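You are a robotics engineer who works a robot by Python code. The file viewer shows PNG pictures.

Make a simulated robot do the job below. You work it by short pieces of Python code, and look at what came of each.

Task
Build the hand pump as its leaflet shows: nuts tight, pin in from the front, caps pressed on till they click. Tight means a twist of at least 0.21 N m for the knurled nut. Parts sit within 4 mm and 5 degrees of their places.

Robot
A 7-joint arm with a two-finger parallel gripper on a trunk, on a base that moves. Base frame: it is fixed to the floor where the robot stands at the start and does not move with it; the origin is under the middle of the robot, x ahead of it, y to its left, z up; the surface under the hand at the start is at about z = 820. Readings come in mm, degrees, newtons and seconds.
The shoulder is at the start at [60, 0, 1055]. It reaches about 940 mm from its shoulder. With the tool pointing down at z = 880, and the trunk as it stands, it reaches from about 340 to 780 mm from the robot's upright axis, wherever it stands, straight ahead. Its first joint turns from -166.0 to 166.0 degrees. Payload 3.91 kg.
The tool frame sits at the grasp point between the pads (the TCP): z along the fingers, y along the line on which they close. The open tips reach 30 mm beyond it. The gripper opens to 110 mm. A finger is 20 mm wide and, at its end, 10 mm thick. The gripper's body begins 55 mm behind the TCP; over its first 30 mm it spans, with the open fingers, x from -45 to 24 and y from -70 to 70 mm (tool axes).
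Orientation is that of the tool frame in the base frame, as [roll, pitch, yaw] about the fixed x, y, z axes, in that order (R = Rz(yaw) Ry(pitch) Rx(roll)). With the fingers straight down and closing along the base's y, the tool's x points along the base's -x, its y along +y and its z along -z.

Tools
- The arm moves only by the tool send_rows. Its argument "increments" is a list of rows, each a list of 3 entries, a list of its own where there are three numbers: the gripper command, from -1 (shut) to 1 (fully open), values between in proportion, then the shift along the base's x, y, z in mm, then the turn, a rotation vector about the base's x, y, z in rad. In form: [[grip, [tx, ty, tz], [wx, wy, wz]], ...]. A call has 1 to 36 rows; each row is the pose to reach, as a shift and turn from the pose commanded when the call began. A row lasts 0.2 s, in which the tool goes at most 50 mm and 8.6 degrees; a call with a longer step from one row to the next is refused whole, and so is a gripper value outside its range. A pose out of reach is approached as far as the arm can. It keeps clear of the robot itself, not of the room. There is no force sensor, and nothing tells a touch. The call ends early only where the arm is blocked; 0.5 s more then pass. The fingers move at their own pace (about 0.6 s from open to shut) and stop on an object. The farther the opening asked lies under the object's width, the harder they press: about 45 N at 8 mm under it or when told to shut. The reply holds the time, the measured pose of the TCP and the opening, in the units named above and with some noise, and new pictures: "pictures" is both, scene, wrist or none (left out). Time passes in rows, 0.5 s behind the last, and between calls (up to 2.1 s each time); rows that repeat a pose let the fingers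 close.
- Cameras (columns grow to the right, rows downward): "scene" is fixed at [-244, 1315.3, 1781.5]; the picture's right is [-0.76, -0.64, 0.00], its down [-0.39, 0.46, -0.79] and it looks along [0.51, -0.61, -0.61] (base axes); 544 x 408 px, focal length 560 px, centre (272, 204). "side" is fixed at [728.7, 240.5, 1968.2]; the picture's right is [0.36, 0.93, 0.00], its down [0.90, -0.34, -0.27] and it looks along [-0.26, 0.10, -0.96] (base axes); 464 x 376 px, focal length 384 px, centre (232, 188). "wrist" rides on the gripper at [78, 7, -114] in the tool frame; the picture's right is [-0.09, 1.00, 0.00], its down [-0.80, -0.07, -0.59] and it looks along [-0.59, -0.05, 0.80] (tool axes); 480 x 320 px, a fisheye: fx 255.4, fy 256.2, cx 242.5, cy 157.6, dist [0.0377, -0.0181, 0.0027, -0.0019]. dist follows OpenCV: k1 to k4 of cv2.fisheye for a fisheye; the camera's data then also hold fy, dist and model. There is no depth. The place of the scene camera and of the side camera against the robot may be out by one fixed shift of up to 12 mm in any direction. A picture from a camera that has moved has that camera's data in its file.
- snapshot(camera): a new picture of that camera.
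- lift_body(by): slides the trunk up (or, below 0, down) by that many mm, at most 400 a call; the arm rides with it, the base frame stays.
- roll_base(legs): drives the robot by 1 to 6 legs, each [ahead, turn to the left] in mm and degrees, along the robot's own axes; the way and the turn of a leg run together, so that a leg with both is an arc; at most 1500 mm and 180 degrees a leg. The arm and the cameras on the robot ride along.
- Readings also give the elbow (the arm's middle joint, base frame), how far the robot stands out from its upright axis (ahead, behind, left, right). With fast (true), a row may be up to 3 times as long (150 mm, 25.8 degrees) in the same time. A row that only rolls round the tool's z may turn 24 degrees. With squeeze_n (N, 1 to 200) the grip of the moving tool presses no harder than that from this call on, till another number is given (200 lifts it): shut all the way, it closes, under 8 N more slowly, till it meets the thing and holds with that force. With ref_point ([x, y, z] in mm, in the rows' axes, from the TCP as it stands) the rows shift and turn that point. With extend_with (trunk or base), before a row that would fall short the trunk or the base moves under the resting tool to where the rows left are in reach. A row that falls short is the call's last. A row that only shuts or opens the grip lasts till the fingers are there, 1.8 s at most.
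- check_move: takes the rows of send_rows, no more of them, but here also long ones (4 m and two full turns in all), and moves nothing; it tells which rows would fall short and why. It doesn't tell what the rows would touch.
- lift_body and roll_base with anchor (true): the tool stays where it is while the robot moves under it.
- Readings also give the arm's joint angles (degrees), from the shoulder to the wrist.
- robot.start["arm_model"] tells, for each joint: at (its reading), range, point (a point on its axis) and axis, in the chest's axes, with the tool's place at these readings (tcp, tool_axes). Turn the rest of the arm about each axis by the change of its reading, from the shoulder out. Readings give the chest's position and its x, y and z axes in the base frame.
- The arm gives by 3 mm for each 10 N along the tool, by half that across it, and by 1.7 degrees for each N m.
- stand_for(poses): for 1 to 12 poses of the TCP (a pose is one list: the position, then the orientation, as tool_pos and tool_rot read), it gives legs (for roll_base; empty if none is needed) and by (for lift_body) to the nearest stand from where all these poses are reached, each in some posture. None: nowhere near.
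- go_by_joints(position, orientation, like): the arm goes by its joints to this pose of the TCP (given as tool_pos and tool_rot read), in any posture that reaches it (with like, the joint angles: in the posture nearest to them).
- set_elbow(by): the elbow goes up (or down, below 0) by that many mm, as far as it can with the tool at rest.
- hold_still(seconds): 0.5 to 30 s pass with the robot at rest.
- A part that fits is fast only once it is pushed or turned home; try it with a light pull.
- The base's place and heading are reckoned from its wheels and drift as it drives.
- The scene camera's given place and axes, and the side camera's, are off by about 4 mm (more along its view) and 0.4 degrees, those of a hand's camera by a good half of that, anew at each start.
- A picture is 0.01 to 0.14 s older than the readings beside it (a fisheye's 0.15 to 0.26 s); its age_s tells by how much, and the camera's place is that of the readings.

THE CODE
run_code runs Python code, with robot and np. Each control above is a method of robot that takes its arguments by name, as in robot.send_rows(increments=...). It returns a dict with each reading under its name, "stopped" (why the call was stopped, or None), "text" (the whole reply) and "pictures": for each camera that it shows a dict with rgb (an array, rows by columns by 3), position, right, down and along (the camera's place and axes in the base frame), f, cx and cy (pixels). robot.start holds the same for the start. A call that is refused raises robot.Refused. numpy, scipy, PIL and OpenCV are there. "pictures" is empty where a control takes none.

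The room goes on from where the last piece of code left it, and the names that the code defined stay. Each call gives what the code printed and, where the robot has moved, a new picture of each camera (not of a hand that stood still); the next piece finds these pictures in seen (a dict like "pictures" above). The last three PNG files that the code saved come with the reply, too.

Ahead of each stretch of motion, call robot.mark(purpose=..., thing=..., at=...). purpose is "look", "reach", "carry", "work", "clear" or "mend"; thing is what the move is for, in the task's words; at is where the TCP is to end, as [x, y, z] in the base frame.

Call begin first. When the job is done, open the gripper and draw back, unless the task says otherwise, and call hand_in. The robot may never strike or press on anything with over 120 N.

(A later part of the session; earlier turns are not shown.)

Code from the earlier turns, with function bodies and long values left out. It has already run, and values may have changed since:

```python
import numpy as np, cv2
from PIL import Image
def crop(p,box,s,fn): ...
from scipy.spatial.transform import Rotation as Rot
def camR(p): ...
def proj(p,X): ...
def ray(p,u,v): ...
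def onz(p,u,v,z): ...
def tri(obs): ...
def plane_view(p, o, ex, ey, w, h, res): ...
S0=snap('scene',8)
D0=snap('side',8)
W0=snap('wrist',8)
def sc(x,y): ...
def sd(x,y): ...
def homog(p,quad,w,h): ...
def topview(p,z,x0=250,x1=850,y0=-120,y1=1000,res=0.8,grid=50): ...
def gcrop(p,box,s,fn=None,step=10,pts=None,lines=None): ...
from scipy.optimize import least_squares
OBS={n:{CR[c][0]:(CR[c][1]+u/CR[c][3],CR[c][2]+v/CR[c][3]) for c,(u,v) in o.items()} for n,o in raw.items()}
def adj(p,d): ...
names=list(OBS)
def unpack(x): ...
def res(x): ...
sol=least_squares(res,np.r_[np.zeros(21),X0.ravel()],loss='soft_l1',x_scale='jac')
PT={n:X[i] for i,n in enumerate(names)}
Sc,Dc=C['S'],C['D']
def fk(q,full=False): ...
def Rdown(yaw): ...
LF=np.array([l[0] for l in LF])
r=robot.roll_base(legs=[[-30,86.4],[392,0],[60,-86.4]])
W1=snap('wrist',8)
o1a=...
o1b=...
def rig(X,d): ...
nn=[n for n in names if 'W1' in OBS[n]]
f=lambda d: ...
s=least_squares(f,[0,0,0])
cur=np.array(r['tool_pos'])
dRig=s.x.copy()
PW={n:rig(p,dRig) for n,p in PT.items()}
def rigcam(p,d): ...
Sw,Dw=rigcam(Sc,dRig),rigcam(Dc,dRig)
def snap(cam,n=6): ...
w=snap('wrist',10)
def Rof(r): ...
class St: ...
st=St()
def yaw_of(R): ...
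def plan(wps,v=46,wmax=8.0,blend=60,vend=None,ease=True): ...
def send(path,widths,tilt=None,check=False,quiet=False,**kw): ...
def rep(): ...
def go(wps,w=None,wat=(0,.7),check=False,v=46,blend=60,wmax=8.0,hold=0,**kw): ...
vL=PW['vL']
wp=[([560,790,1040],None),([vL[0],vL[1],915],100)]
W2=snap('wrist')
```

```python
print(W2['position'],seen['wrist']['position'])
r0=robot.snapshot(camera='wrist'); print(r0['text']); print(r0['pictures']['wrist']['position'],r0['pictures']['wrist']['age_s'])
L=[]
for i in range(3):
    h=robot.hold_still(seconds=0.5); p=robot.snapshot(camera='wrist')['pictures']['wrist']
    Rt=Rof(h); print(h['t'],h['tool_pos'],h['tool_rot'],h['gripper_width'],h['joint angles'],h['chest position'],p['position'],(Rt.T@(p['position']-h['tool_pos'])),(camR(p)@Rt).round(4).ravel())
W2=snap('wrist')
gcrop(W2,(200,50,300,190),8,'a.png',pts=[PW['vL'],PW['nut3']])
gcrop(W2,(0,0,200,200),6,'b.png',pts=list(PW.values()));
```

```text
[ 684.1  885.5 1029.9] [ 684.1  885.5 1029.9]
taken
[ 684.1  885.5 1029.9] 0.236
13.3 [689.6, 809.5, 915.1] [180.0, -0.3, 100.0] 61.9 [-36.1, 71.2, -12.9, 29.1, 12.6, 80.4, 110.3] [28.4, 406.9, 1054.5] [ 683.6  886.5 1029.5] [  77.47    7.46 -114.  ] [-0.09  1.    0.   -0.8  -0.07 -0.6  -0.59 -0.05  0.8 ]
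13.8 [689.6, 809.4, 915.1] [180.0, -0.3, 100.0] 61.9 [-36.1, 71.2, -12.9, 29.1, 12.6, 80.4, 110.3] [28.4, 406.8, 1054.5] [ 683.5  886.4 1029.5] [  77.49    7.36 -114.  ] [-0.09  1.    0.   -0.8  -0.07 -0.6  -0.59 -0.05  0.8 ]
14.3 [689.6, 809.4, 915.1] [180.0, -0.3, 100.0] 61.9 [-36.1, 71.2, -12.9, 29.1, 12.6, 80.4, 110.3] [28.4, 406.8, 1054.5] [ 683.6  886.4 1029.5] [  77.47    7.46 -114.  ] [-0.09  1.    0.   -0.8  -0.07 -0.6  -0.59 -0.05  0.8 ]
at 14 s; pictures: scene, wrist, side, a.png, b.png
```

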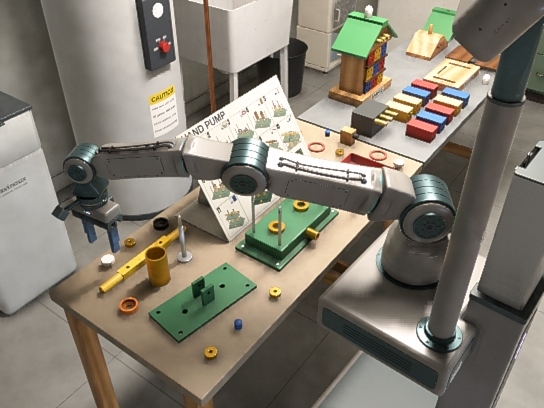

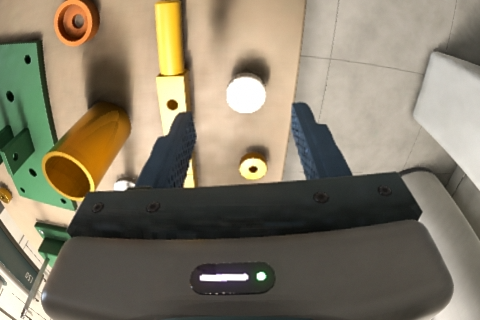

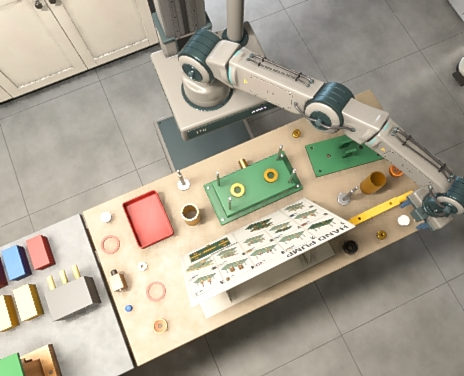

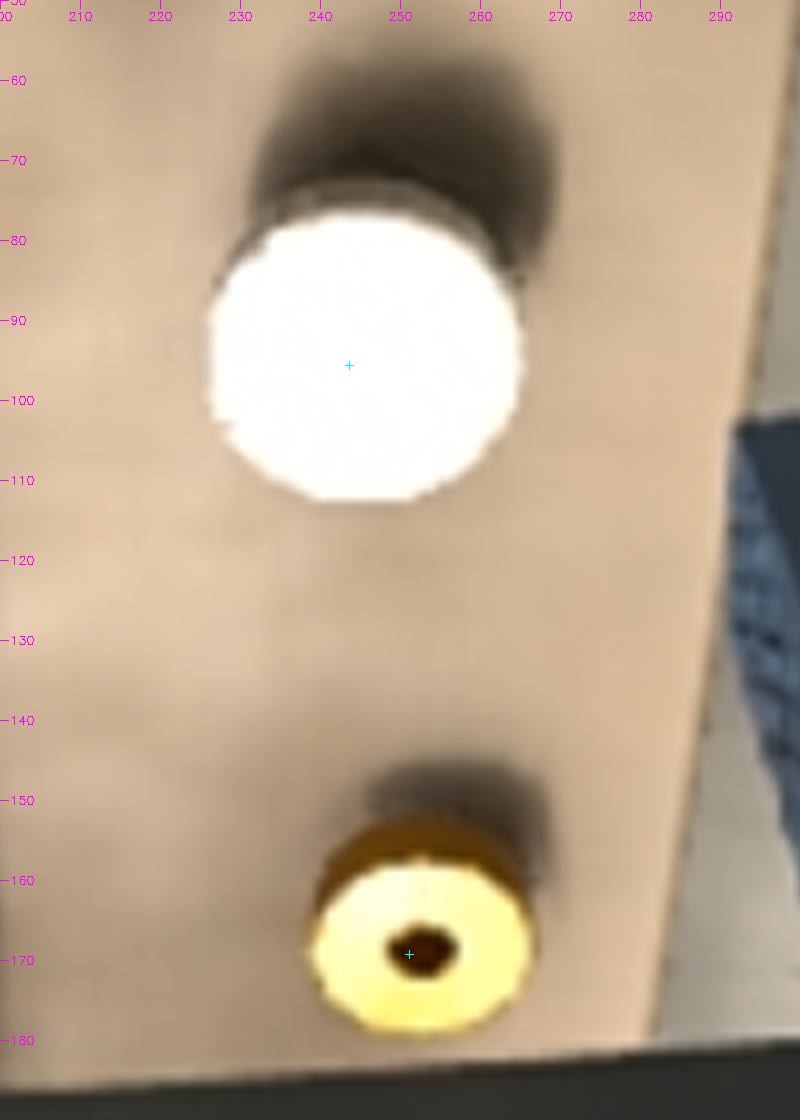

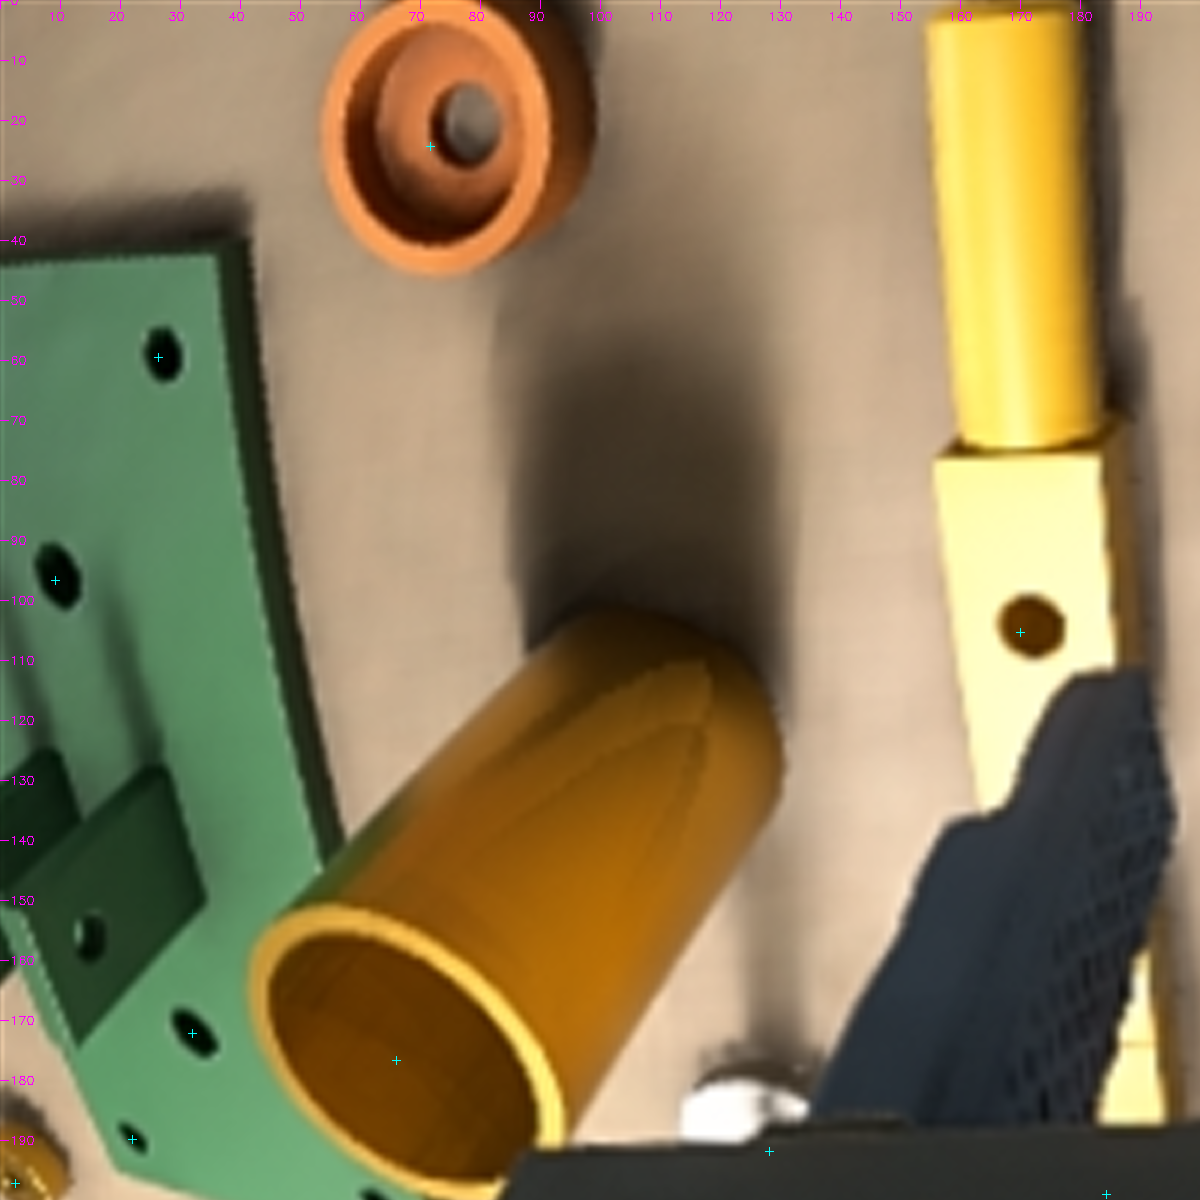

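```python
from scipy.ndimage import map_coordinates, gaussian_filter
st.last=h
Rt=Rof(h); RCT=camR(W2)@Rt; PCT=np.array([77.48,7.42,-114.0])   # nominal camera in tool
HE=np.zeros(6)
def cal(p,he=None):
    he=HE if he is None else he
    q=dict(p); R=camR(p); q['position']=p['position']+R.T@he[:3]
    q['right'],q['down'],q['along']=Rot.from_rotvec(he[3:6]).as_matrix()@R; return q
def tool_of(p):
    R=camR(p).T@RCT; return p['position']-R@PCT,R
def circ(c,r,a0=0,a1=360,n=72,R=None):
    a=np.radians(np.linspace(a0,a1,n)); E=np.stack([np.cos(a),np.sin(a),0*a],1)
    if R is not None: E=E@R.T
    return np.asarray(c,float)+r*E
def lin(p):
    return p['rgb'].astype(float)
def edges(p,X,Xo,rng=3,pol=0,ch=None):
    uv=proj(p,X); n=proj(p,Xo)-uv; n/=np.linalg.norm(n,axis=1)[:,None]
    t=np.gradient(uv,axis=0); t/=np.linalg.norm(t,axis=1)[:,None]; nn=np.stack([-t[:,1],t[:,0]],1); n=nn*np.sign((nn*n).sum(1))[:,None]
    s=np.arange(-rng-.5,rng+.51,.125); Q=uv[:,None]+s[None,:,None]*n[:,None]
    im=lin(p); V=np.stack([map_coordinates(gaussian_filter(im[...,k],.5),[Q[...,1],Q[...,0]],order=3,mode='nearest') for k in range(3)],-1)
    G=V[:,8:]-V[:,:-8]; s=s[4:-4]
    g=np.linalg.norm(G,axis=-1) if pol==0 else pol*(G@(np.ones(3)/3**.5 if ch is None else np.array(ch)/np.linalg.norm(ch)))
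    k=g.argmax(1); ok=(k>0)&(k<len(s)-1)&(g.max(1)>8)
    # centroid around the peak
    w=np.clip(g-.6*g.max(1)[:,None],0,None)*(np.abs(s[None]-s[k][:,None])<1.1); so=(w*s).sum(1)/np.maximum(w.sum(1),1e-9)
    E=uv+so[:,None]*n; ok&=(E[:,0]>1)&(E[:,1]>1)&(E[:,0]<p['rgb'].shape[1]-2)&(E[:,1]<p['rgb'].shape[0]-2)
    return E,n,ok
def fitc(p,c,r,arcs=((0,360),),rng=3,pol=0,ch=None,fixr=False,R=None,name='',verbose=True):
    c=np.array(c,float); Rm=np.eye(3) if R is None else R
    for it in range(3):
        D=[]
        for a0,a1 in arcs:
            n=max(6,int((a1-a0)/5)); E,N,ok=edges(p,circ(c,r,a0,a1,n,R),circ(c,r+.5,a0,a1,n,R),rng if it==0 else min(rng,1.8),pol,ch); D.append((a0,a1,n,E,N,ok))
        def f(x):
            cc=c+Rm[:,0]*x[0]+Rm[:,1]*x[1]
            return np.concatenate([((proj(p,circ(cc,r+(0 if fixr else x[2]),a0,a1,n,R))-E)*N).sum(1)[ok] for a0,a1,n,E,N,ok in D]+[[1e-3*x[2]]])
        s=least_squares(f,[0,0,0],loss='cauchy',f_scale=.3); c=c+Rm[:,0]*s.x[0]+Rm[:,1]*s.x[1]; r+=0 if fixr else s.x[2]
    if verbose: print(name,'c',c.round(2),'r',round(r,2),'n',len(s.fun),'med',np.median(np.abs(s.fun)).round(2))
    return c,r
PW['cupL']=PW['cupL']
fits={}
for n,r_,kw in [('vL',15,dict(pol=-1)),('nut3',13,dict(pol=-1)),('lvL',4,dict(pol=1)),('cupL',20,dict(arcs=((200,420),))),('cL',24,dict(arcs=((20,220),))),('phBL',4.5,dict(pol=1)),('phL',6,dict(pol=1)),('phR',6,dict(pol=1))]:
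    fits[n]=fitc(W2,PW[n],r_,name=n,**kw)
ci=fitc(W2,fits['cL'][0],21,arcs=((20,220),),pol=1,name='cyl in'); cu=fitc(W2,fits['cupL'][0],16.5,pol=1,name='cup in'); nh=fitc(W2,fits['nut3'][0],4,pol=1,name='nut hole')
LL=[circ(*v) for v in list(fits.values())+[ci,cu,nh]]
gcrop(W2,(0,0,290,200),4.8,'a.png',lines=LL);
```

```text
vL c [692.45 807.55 836.33] r 16.03 n 73 med 0.14
nut3 c [707.13 728.59 830.93] r 13.38 n 73 med 0.1
lvL c [632.01 795.66 837.56] r 4.79 n 73 med 0.06
cupL c [541.37 867.73 830.67] r 20.68 n 44 med 0.05
cL c [554.27 765.71 901.99] r 21.1 n 36 med 0.47
phBL c [475.63 838.99 827.34] r 4.62 n 73 med 0.05
phL c [431.59 800.18 827.37] r 6.63 n 73 med 0.06
phR c [420.6  690.38 827.33] r 6.5 n 73 med 0.05
cyl in c [556.09 761.91 901.99] r 21.43 n 41 med 0.05
cup in c [541.53 867.68 830.67] r 16.35 n 73 med 0.05
nut hole c [707.33 728.24 830.93] r 4.16 n 73 med 0.1
at 14 s; pictures: a.png
```

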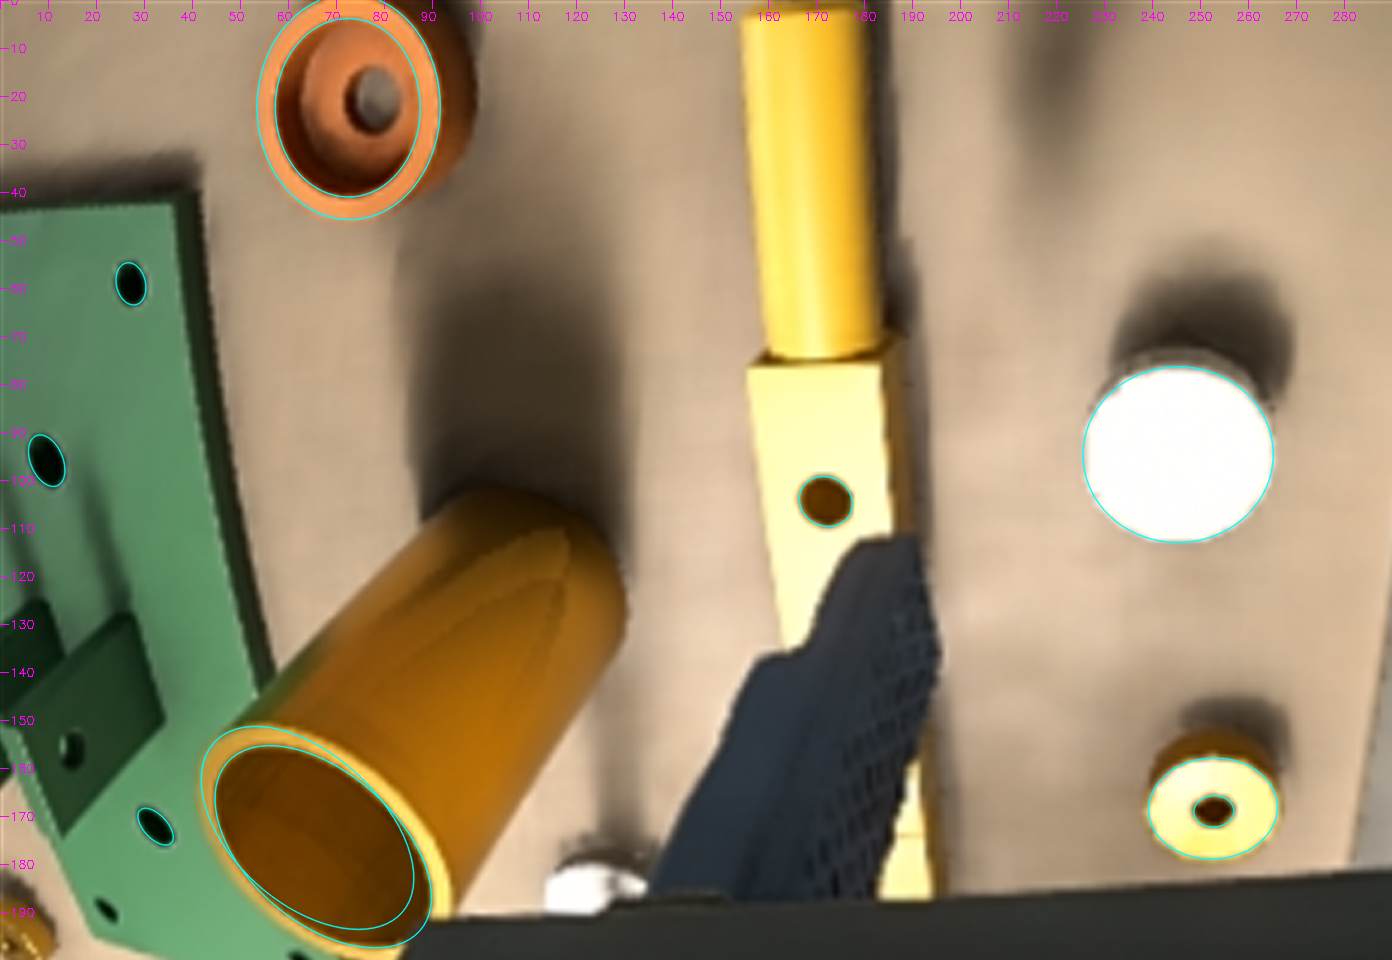

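```python
fits['cL']=ci; fits['cupL']=cu; fits['nut3']=nh
for n,(c,r_) in fits.items(): OBS[n]['W2']=tuple(proj(W2,c))
OBS['cupR']={'D':(80+561/7,180+1019/7)}
VIEW={'W0':W0,'W1':W1,'W2':W2}; SIGP={'W0':.35,'W1':.35,'S':.35,'D':.35}; SIGV={'W1':(1.,.15)}
GROUPS=[['scrFL','scrBL','scrFR','scrBR'],['nut1','nut2','nut3','nut4'],['phFR','phBR','phFL','phBL','phR','phL'],['vR','vL'],['cR','cL'],['pbR','pbL'],['ptR','ptL'],['stFL','stBL','stFR','stBR'],['sbFL','sbBL','sbFR','sbBR'],['seatL','seatR'],['lvR','lvL'],['capL','capR'],['cupL','cupR'],['ring1','ring2']]
VERT=[('st'+k,'sb'+k) for k in ['FL','BL','FR','BR']]+[('ptL','pbL'),('ptR','pbR')]
def bundle(show=True):
    global HE,Sw,Dw,PW,VC
    nm=[n for n in OBS]; vs=list(VIEW); nv=len(vs); ix={n:i for i,n in enumerate(nm)}
    by={c:([ix[n] for n in nm if c in OBS[n]],np.array([OBS[n][c] for n in nm if c in OBS[n]])) for c in vs+['S','D']}
    o=24+6*nv; a=np.radians(.4)
    sig=np.r_[4,4,4,a,a,a,4,4,4,a,a,a,2.3,2.3,2.3,a*.6,a*.6,a*.6,7,7,7,30,30,.05,np.concatenate([[SIGV.get(v,(.15,.03))[0]]*3+[np.radians(SIGV.get(v,(.15,.03))[1])]*3 for v in vs])]
    def un(x):
        sh=np.r_[x[18:21],0,0,0]; C={'S':rigcam(adj(S0,x[0:6]+sh),x[21:24]),'D':rigcam(adj(D0,x[6:12]+sh),x[21:24])}
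        for i,v in enumerate(vs):
            C[v]=adj(cal(VIEW[v],x[12:18]),x[24+6*i:30+6*i])
        C['W0']=rigcam(C['W0'],x[21:24]); return C,x[o:].reshape(-1,3)
    def f(x):
        C,X=un(x); r=[((proj(C[c],X[i])-uv)/SIGP.get(c,.15)).ravel() for c,(i,uv) in by.items() if len(i)]
        r.append(x[:o]/sig)
        for g in GROUPS: z=X[[ix[n] for n in g],2]; r.append((z-z.mean())/.15)
        for a_,b_ in VERT: r.append((X[ix[a_]]-X[ix[b_]])[:2]/.3)
        return np.concatenate(r)
    x0=np.r_[np.zeros(o),np.concatenate([PW[n] for n in nm])]; x0[:21]=sol.x[:21]; x0[12:18]=HE; x0[21:24]=dRig
    s=least_squares(f,x0,loss='soft_l1',x_scale='jac'); C,X=un(s.x); HE=s.x[12:18]; Sw,Dw=C['S'],C['D']; VC=C
    for n in nm: PW[n]=X[ix[n]]
    cov=np.linalg.pinv(s.jac.T@s.jac); sd=np.sqrt(np.diag(cov))
    print('HE',HE[:3],np.degrees(HE[3:]),'sd',sd[12:15],np.degrees(sd[15:18]))
    for i,v in enumerate(vs): print(v,s.x[24+6*i:27+6*i],np.degrees(s.x[27+6*i:30+6*i]),'rms',np.sqrt(np.mean((proj(C[v],X[by[v][0]])-by[v][1])**2)).round(2))
    if show:
        for n in (nm if show is True else show): print(n,PW[n].round(1),sd[o+3*ix[n]:o+3*ix[n]+3].round(1))
bundle()
def fitz(p,c,r,arcs,rng=3,pol=0,name=''):
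    c=np.array(c,float)
    for it in range(3):
        D=[]
        for a0,a1 in arcs:
            n=max(6,int((a1-a0)/4)); D.append((a0,a1,n)+edges(p,circ(c,r,a0,a1,n),circ(c,r+.5,a0,a1,n),rng if it==0 else 1.5,pol))
        s=least_squares(lambda x:np.concatenate([((proj(p,circ(c+[0,0,x[0]],r,a0,a1,n))-E)*N).sum(1)[ok] for a0,a1,n,E,N,ok in D]),[0.],loss='cauchy',f_scale=.3); c[2]+=s.x[0]
    print(name,'z',c[2].round(2),len(s.fun),np.median(np.abs(s.fun)).round(2)); return c,r
p=VC['W2']
co=fitc(p,PW['cL'],24.7,arcs=((60,200),),rng=1.5,name='cyl out')
cuo=fitc(p,PW['cupL'],20.6,arcs=((200,420),),rng=1.5,name='cup out')
LL=[circ(*co),circ(*fitz(p,[*PW['cL'][:2],819],co[1],((-30,10),),name='cyl bot')),circ(*fitz(p,[*PW['cupL'][:2],819],cuo[1],((-50,0),),name='cup bot')),
circ(*fitz(p,[*PW['nut3'][:2],821],13.2,((60,140),),name='nut bot')),circ(*fitz(p,[*PW['vL'][:2],827],15.8,((60,130),),rng=1.5,name='valve head bot'))]
gcrop(p,(30,0,290,200),5.2,'a.png',lines=LL)
gcrop(S0,(380,150,415,178),25,'b.png');gcrop(S0,(92,245,127,273),25,'c.png');
```

```text
HE [-0.26  1.14  1.02] [ 0.12 -0.03  0.06] sd [1.28 1.96 2.15] [0.1  0.11 0.13]
W0 [ 0.   -0.    0.03] [ 0.   -0.01  0.  ] rms 0.26
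W1 [ 0.11  0.11 -0.73] [-0.12  0.03 -0.05] rms 0.17
W2 [-0.   -0.   -0.01] [0. 0. 0.] rms 0.02
scrFL [366.2 551.6 830.4] [1.4 1.4 2.9]
scrBL [475.9 557.  830.4] [1.3 1.2 2.9]
scrFR [380.  296.4 830.4] [1.7 1.5 2.9]
scrBR [489.6 301.4 830.4] [1.7 1.4 2.9]
seatL [425.2 482.9 874.3] [1.4 1.3 2.8]
seatR [431.4 372.9 874.3] [1.5 1.4 2.8]
sbFL [383.3 523.5 863.5] [1.3 1.3 2.8]
sbBL [463.5 528.3 863.5] [1.3 1.2 2.8]
sbFR [394.1 327.3 863.5] [1.6 1.4 2.8]
sbBR [473.8 332.2 863.5] [1.5 1.4 2.8]
stFL [383.3 523.4 980.3] [1.3 1.2 2.7]
stBL [463.4 528.1 980.3] [1.3 1.2 2.7]
stFR [394.1 327.2 980.4] [1.6 1.5 2.7]
stBR [473.8 332.2 980.4] [1.5 1.4 2.7]
nut1 [313.9 625.9 831.8] [1.4 1.4 2.8]
nut2 [309.7 841.7 831.8] [1.6 1.7 2.8]
nut3 [707.3 726.9 831.8] [1.1 1.1 2.8]
nut4 [532.4  33.9 831.8] [2.2 1.8 2.8]
phFR [377.7 649.9 828.1] [1.4 1.3 2.8]
phBR [457.1 642.3 828.1] [1.3 1.2 2.8]
phFL [396.7 844.9 828.1] [1.6 1.5 2.8]
phBL [476.4 837.  828.1] [1.4 1.4 2.8]
phR [421.6 688.8 828.1] [1.3 1.2 2.8]
phL [432.3 798.2 828. ] [1.4 1.3 2.8]
lvR [639.  684.3 838.3] [1.3 1.3 2.9]
lvL [632.2 794.  838.3] [1.2 1.2 2.8]
ring1 [435.4 -36.5 820.5] [2.4 2.  3. ]
ring2 [613.5  46.8 820.5] [2.1 1.8 3. ]
vR [355.5 -22.4 837.5] [2.5 2.  2.9]
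vL [692.4 806.1 837.5] [1.2 1.2 2.9]
cR [448.4 218.9 903.5] [1.8 1.5 2.7]
cL [557.6 761.5 903.6] [1.2 1.2 2.7]
ptR [340.  229.6 953.2] [1.8 1.6 2.7]
ptL [565.8 672.2 953.1] [1.2 1.1 2.7]
pbR [340.  229.6 824.5] [1.8 1.6 2.9]
pbL [565.8 672.3 824.5] [1.2 1.1 2.9]
capL [316.6 748.7 834.5] [1.5 1.5 2.9]
capR [630.  -37.8 834.5] [2.3 1.9 2.9]
cupL [542.4 865.7 832. ] [1.4 1.4 2.8]
pinhead [523.8 -41.7 854.4] [2.4 2.1 3.3]
cupR [708.2  31.2 832. ] [2.3 2.  2.8]
cyl out c [558.02 761.08 903.58] r 25.3 n 29 med 0.08
cup out c [542.26 865.78 831.98] r 20.55 n 44 med 0.06
cyl bot z 819.95 10 0.17
cup bot z 818.77 12 0.1
nut bot z 821.48 20 0.09
valve head bot z 826.11 15 0.09
at 14 s; pictures: a.png, b.png, c.png
```

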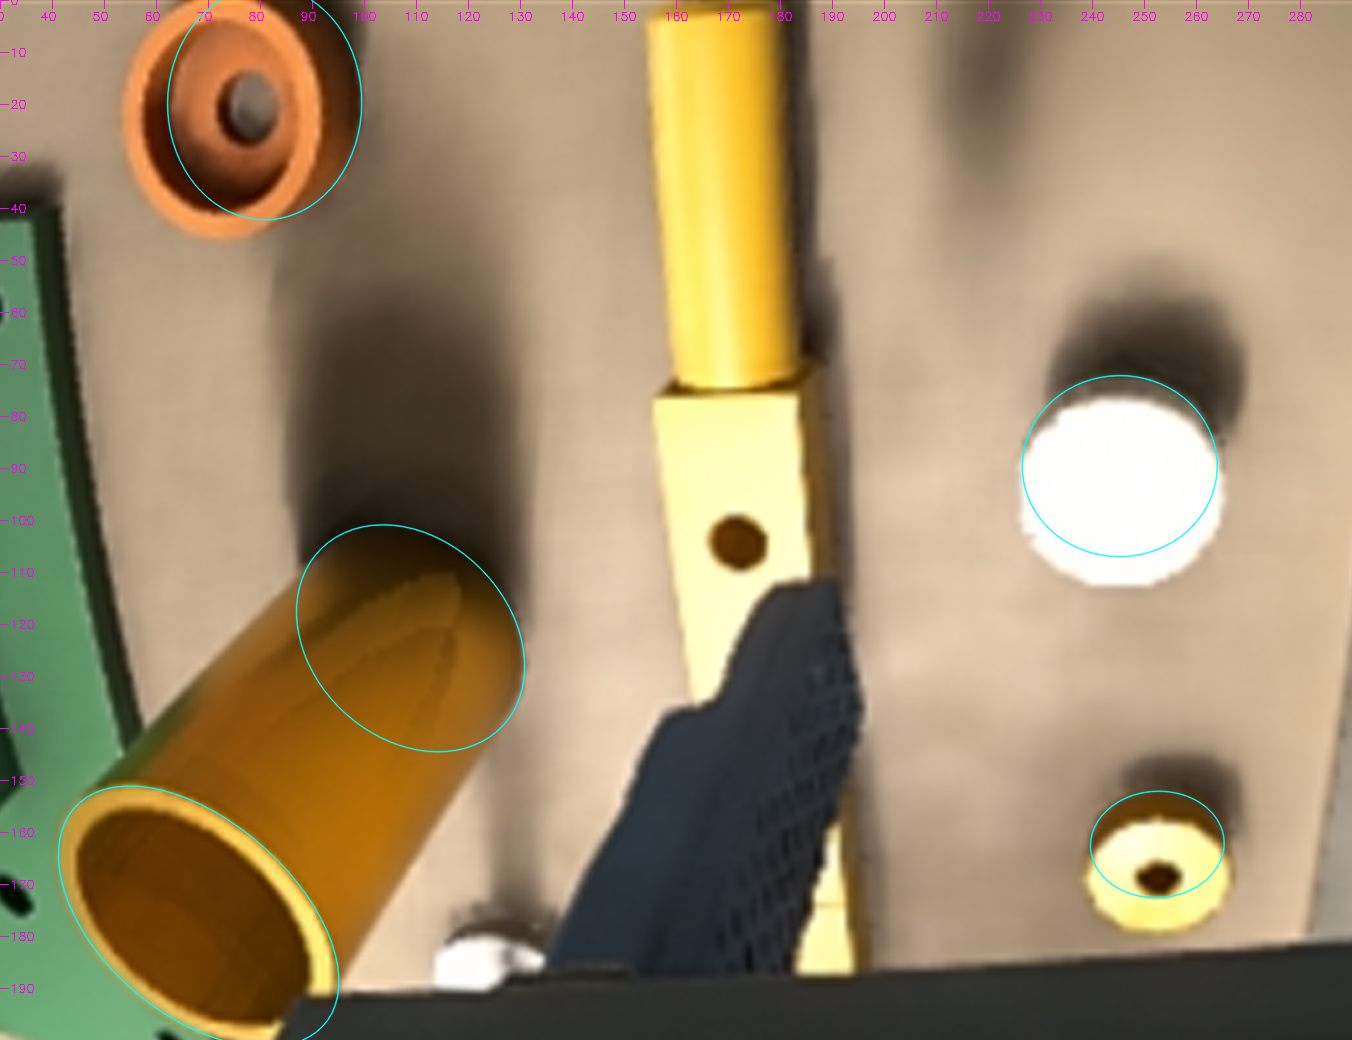

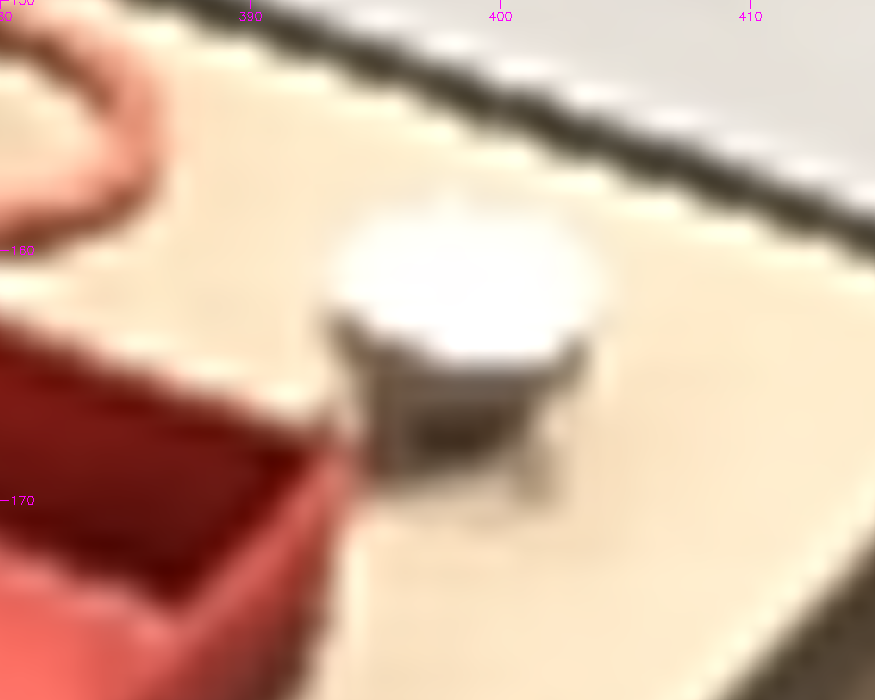

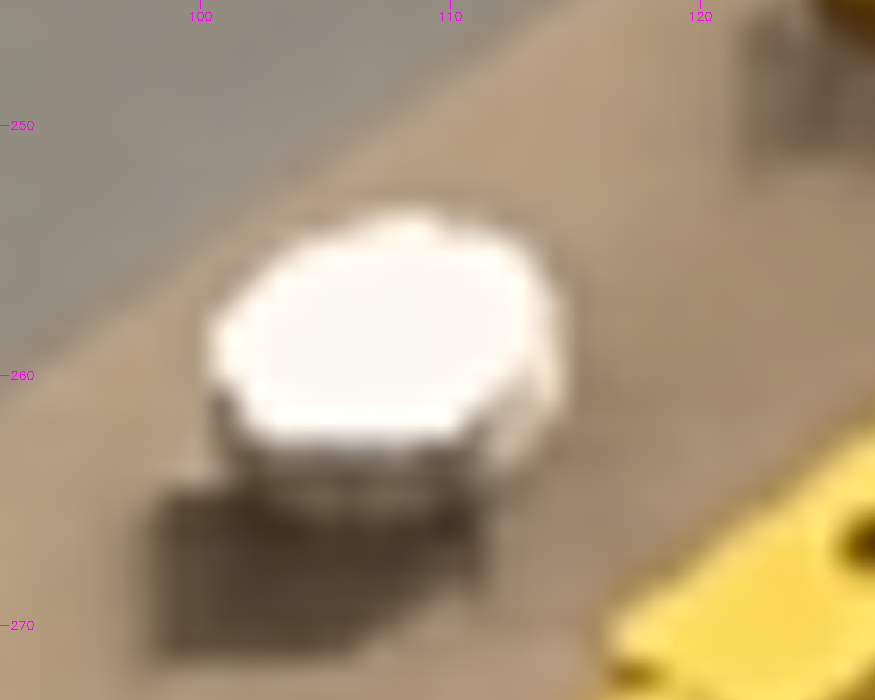

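```python
def toolcam(p):
    q=cal(p); P,R=tool_of(p); q['position']=R.T@(q['position']-P)
    for k in('right','down','along'): q[k]=R.T@q[k]
    return q
def fingers(w):
    L=[]
    for s_ in(-1,1):
        y0=s_*w/2;y1=s_*(w/2+10)
        L+=[[[10,y0,0],[10,y0,30],[-10,y0,30],[-10,y0,0]],[[10,y0,30],[10,y1,30],[10,y1,10]]]
    return L
a=np.concatenate([gcrop(toolcam(W2),(150,90,210,150),10,lines=fingers(61.9)),gcrop(toolcam(W2),(275,90,335,150),10,lines=fingers(61.9))],1)
b=np.concatenate([gcrop(toolcam(W1),(115,90,175,150),10,lines=fingers(109.9)),gcrop(toolcam(W1),(310,90,370,150),10,lines=fingers(109.9))],1)
Image.fromarray(np.concatenate([a,b])).save('a.png')
```

```text
at 14 s; pictures: a.png
```

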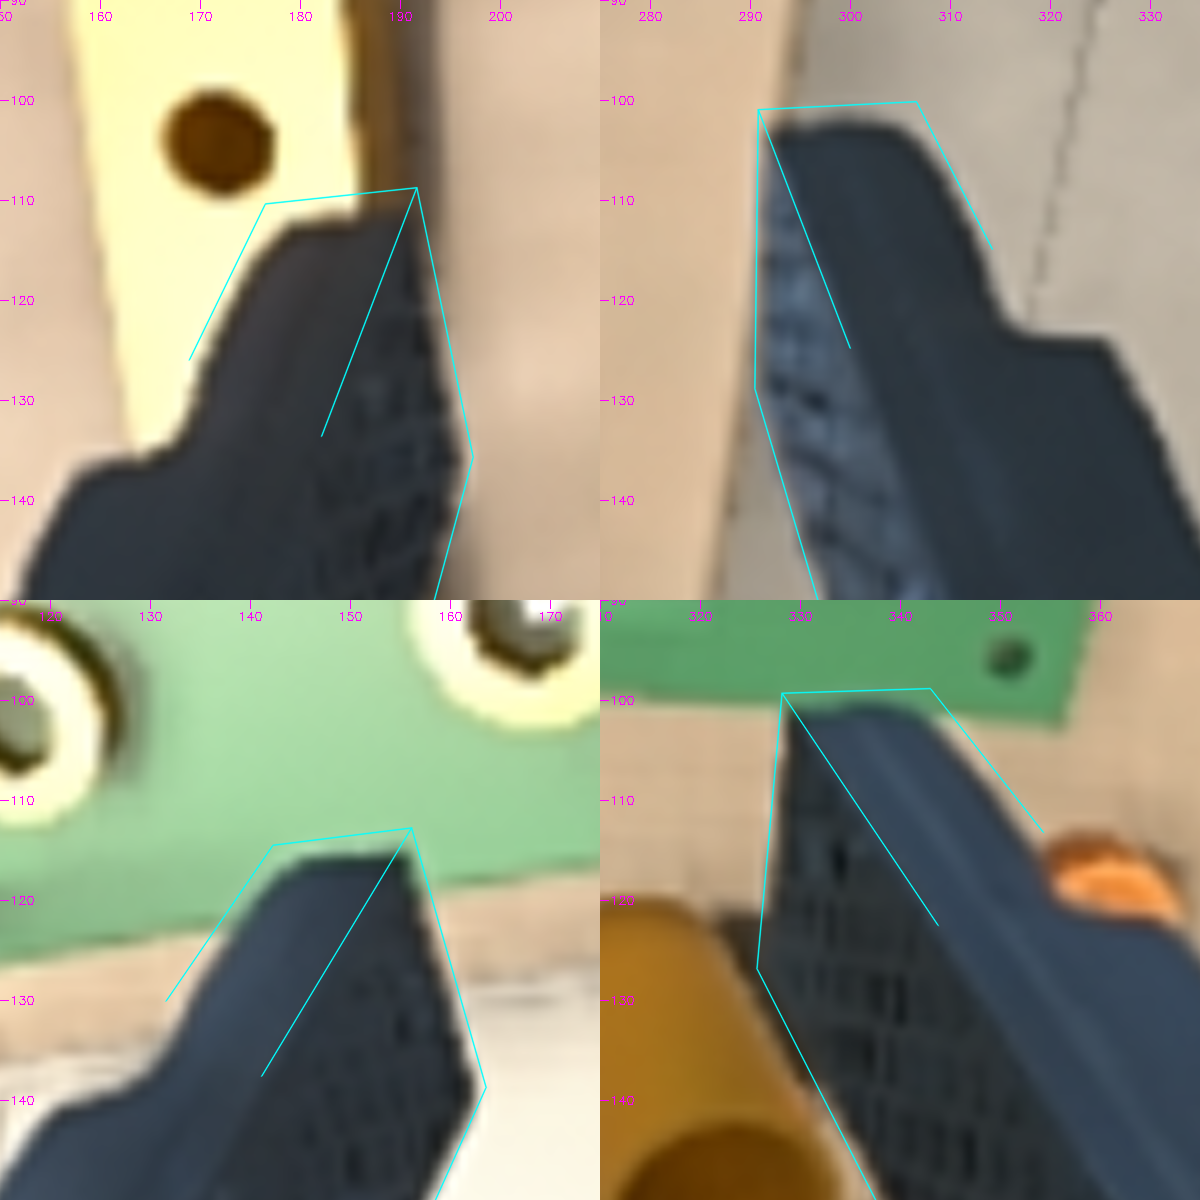

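```python
FING=[(61.9,-1,1,190.7,111.3),(61.9,-1,-1,196,136.5),(61.9,1,1,291.5,103.0),(61.9,1,-1,291.2,129.5),(109.9,-1,1,155.5,115.3),(109.9,-1,-1,162.3,139.5),(109.9,1,1,328.9,101.0),(109.9,1,-1,326.6,127.5)]
TC=dict(W2); TC['position']=PCT.copy(); TC['right'],TC['down'],TC['along']=RCT
import inspect
def fing_res(he,b):
    q=cal(TC,he)
    return np.r_[np.concatenate([(proj(q,[sx*(10-b[0]),sy*(w/2+b[1]),30-b[1]])-[u,v])/.5 for w,sy,sx,u,v in FING]),(b[0]-.4)/.5,(b[1]-.3)/.3]
def bundle(show=True):
    global HE,Sw,Dw,PW,VC
    nm=[n for n in OBS]; vs=list(VIEW); nv=len(vs); ix={n:i for i,n in enumerate(nm)}
    by={c:([ix[n] for n in nm if c in OBS[n]],np.array([OBS[n][c] for n in nm if c in OBS[n]])) for c in vs+['S','D']}
    o=24+6*nv; a=np.radians(.4)
    sig=np.r_[4,4,4,a,a,a,4,4,4,a,a,a,2.3,2.3,2.3,a*.6,a*.6,a*.6,7,7,7,30,30,.05,np.concatenate([[SIGV.get(v,(.15,.03))[0]]*3+[np.radians(SIGV.get(v,(.15,.03))[1])]*3 for v in vs])]
    def un(x):
        sh=np.r_[x[18:21],0,0,0]; C={'S':rigcam(adj(S0,x[0:6]+sh),x[21:24]),'D':rigcam(adj(D0,x[6:12]+sh),x[21:24])}
        for i,v in enumerate(vs):
            C[v]=adj(cal(VIEW[v],x[12:18]),x[24+6*i:30+6*i])
        C['W0']=rigcam(C['W0'],x[21:24]); return C,x[o:-2].reshape(-1,3)
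    def f(x):
        C,X=un(x); r=[((proj(C[c],X[i])-uv)/SIGP.get(c,.15)).ravel() for c,(i,uv) in by.items() if len(i)]
        r.append(x[:o]/sig); r.append(fing_res(x[12:18],x[-2:]))
        for g in GROUPS: z=X[[ix[n] for n in g],2]; r.append((z-z.mean())/.15)
        for a_,b_ in VERT: r.append((X[ix[a_]]-X[ix[b_]])[:2]/.3)
        return np.concatenate(r)
    x0=np.r_[np.zeros(o),np.concatenate([PW[n] for n in nm]),.4,.3]; x0[:21]=sol.x[:21]; x0[12:18]=HE; x0[21:24]=dRig
    s=least_squares(f,x0,loss='soft_l1',x_scale='jac'); C,X=un(s.x); HE=s.x[12:18]; Sw,Dw=C['S'],C['D']; VC=C
    for n in nm: PW[n]=X[ix[n]]
    cov=np.linalg.pinv(s.jac.T@s.jac); sd=np.sqrt(np.diag(cov))
    print('HE',HE[:3],np.degrees(HE[3:]),'sd',sd[12:15],np.degrees(sd[15:18]),'fing',s.x[-2:],np.abs(fing_res(HE,s.x[-2:])).mean().round(2))
    for i,v in enumerate(vs): print(v,s.x[24+6*i:27+6*i],np.degrees(s.x[27+6*i:30+6*i]),'rms',np.sqrt(np.mean((proj(C[v],X[by[v][0]])-by[v][1])**2)).round(2))
    if show:
        for n in (nm if show is True else show): print(n,PW[n].round(1),sd[o+3*ix[n]:o+3*ix[n]+3].round(1))
bundle(['vL','seatL','seatR','nut3'])
st.P,st.R=tool_of(W2); print(st.P,Rot.from_matrix(st.R).as_euler('xyz',degrees=True))
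def grip(w,n=1,**kw):
    return send(np.array([np.r_[st.P,st.yaw]]*n),[w]*n,**kw)
vL=PW['vL']; g=[vL[0],vL[1],vL[2]-8+30]
robot.mark(purpose='reach',thing='white valve',at=[float(a) for a in g])
go([(g,100)],w=46,v=25)
grip(22)
G=snap('wrist',3); print(tool_of(G)[0]); crop(G,(160,50,320,200),6,'a.png')
```

```text
HE [-0.11  0.32  1.45] [ 0.11 -0.01  0.02] sd [0.28 0.39 1.07] [0.1  0.09 0.09] fing [0.57 0.4 ] 0.25
W0 [ 0.   -0.    0.03] [ 0.   -0.01  0.  ] rms 0.26
W1 [ 0.11  0.32 -0.63] [-0.11  0.02 -0.05] rms 0.17
W2 [-0.   -0.01 -0.01] [0. 0. 0.] rms 0.02
vL [692.4 806.4 836.4] [0.3 0.6 1.3]
seatL [424.8 483.2 873.3] [1.1 1.1 1.3]
seatR [430.9 373.2 873.3] [1.3 1.3 1.3]
nut3 [707.3 727.2 830.8] [0.3 0.7 1.2]
[689.64 809.4  915.1 ] [180.   -0.3 100. ]
t 15.5 tcp [694.7, 805.3, 858.5] err [ 2.3 -1.1  0.1] roterr [-0.2 -0.2 -0.1] yaw 100.0 w 45.9 q [-36.0, 75.0, -12.8, 30.5, 12.6, 75.2, 109.9] chest z 1054.5
t 16.1 tcp [694.6, 805.0, 861.2] err [ 2.2 -1.4  2.8] roterr [-0.3  0.  -0. ] yaw 100.0 w 21.7 q [-35.9, 75.5, -12.8, 29.3, 12.5, 76.1, 110.0] chest z 1054.6
[692.98 805.28 860.23]
at 16 s; pictures: scene, wrist, side, a.png
```

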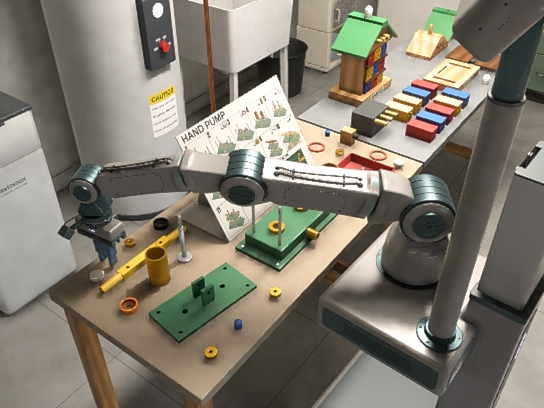

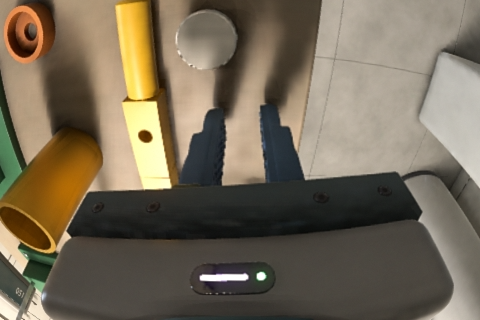

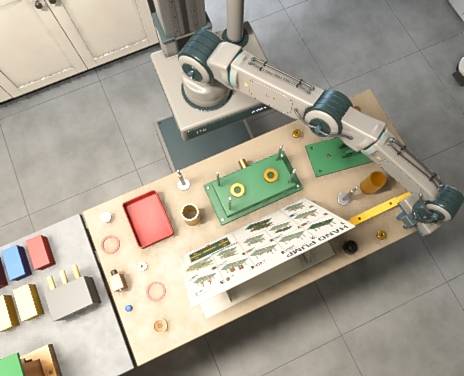

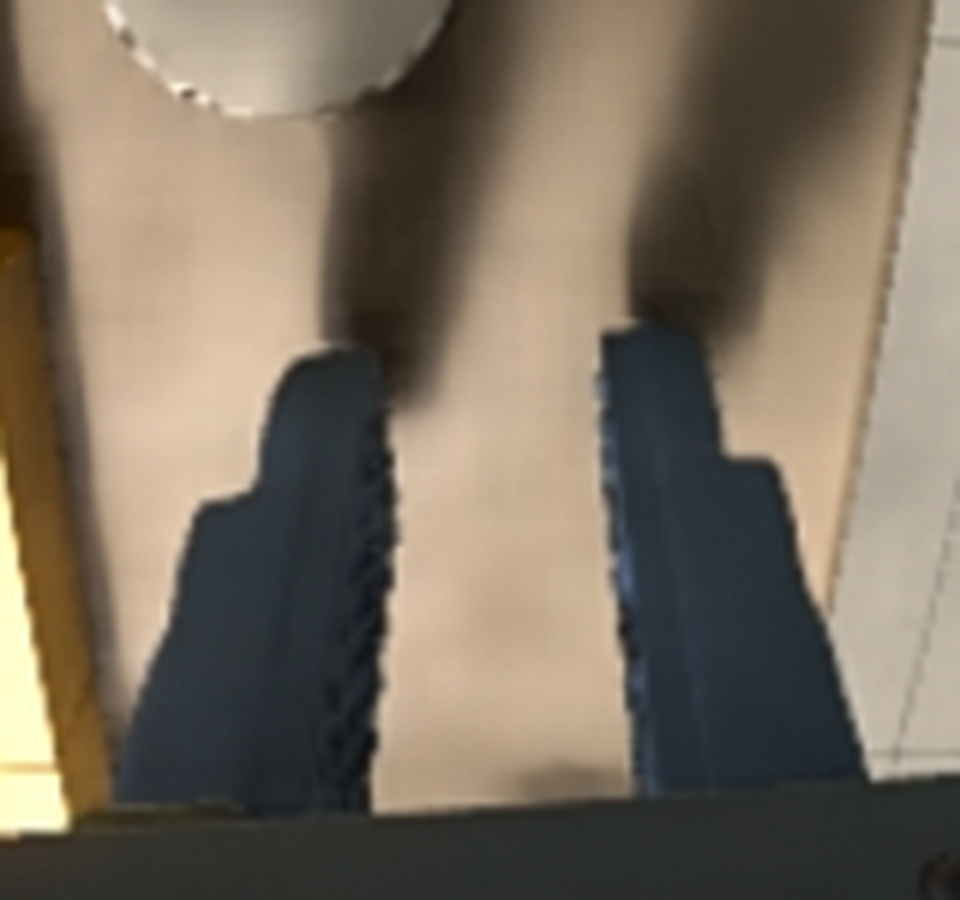

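```python
h=robot.hold_still(seconds=0.5); st.last=h; rep()
G=snap('wrist',6); S1=snap('scene',6); D1=snap('side',6)
gcrop(G,(160,0,260,90),11,'a.png')
a=gcrop(S1,(80,235,130,290),14,pts=[PW['vL']]); b=gcrop(D1,(390,190,440,245),14,pts=[PW['vL']]); Image.fromarray(np.concatenate([a,b],1)).save('b.png')
gcrop(G,(0,0,240,260),4.5,'c.png',pts=list(PW.values()));
```

```text
t 16.6 tcp [694.8, 805.1, 861.0] err [ 2.4 -1.3  2.6] roterr [-0.3  0.  -0. ] yaw 100.0 w 21.7 q [-35.9, 75.5, -12.8, 29.3, 12.5, 76.1, 110.0] chest z 1054.5
at 17 s; pictures: scene, wrist, side, a.png, b.png, c.png
```

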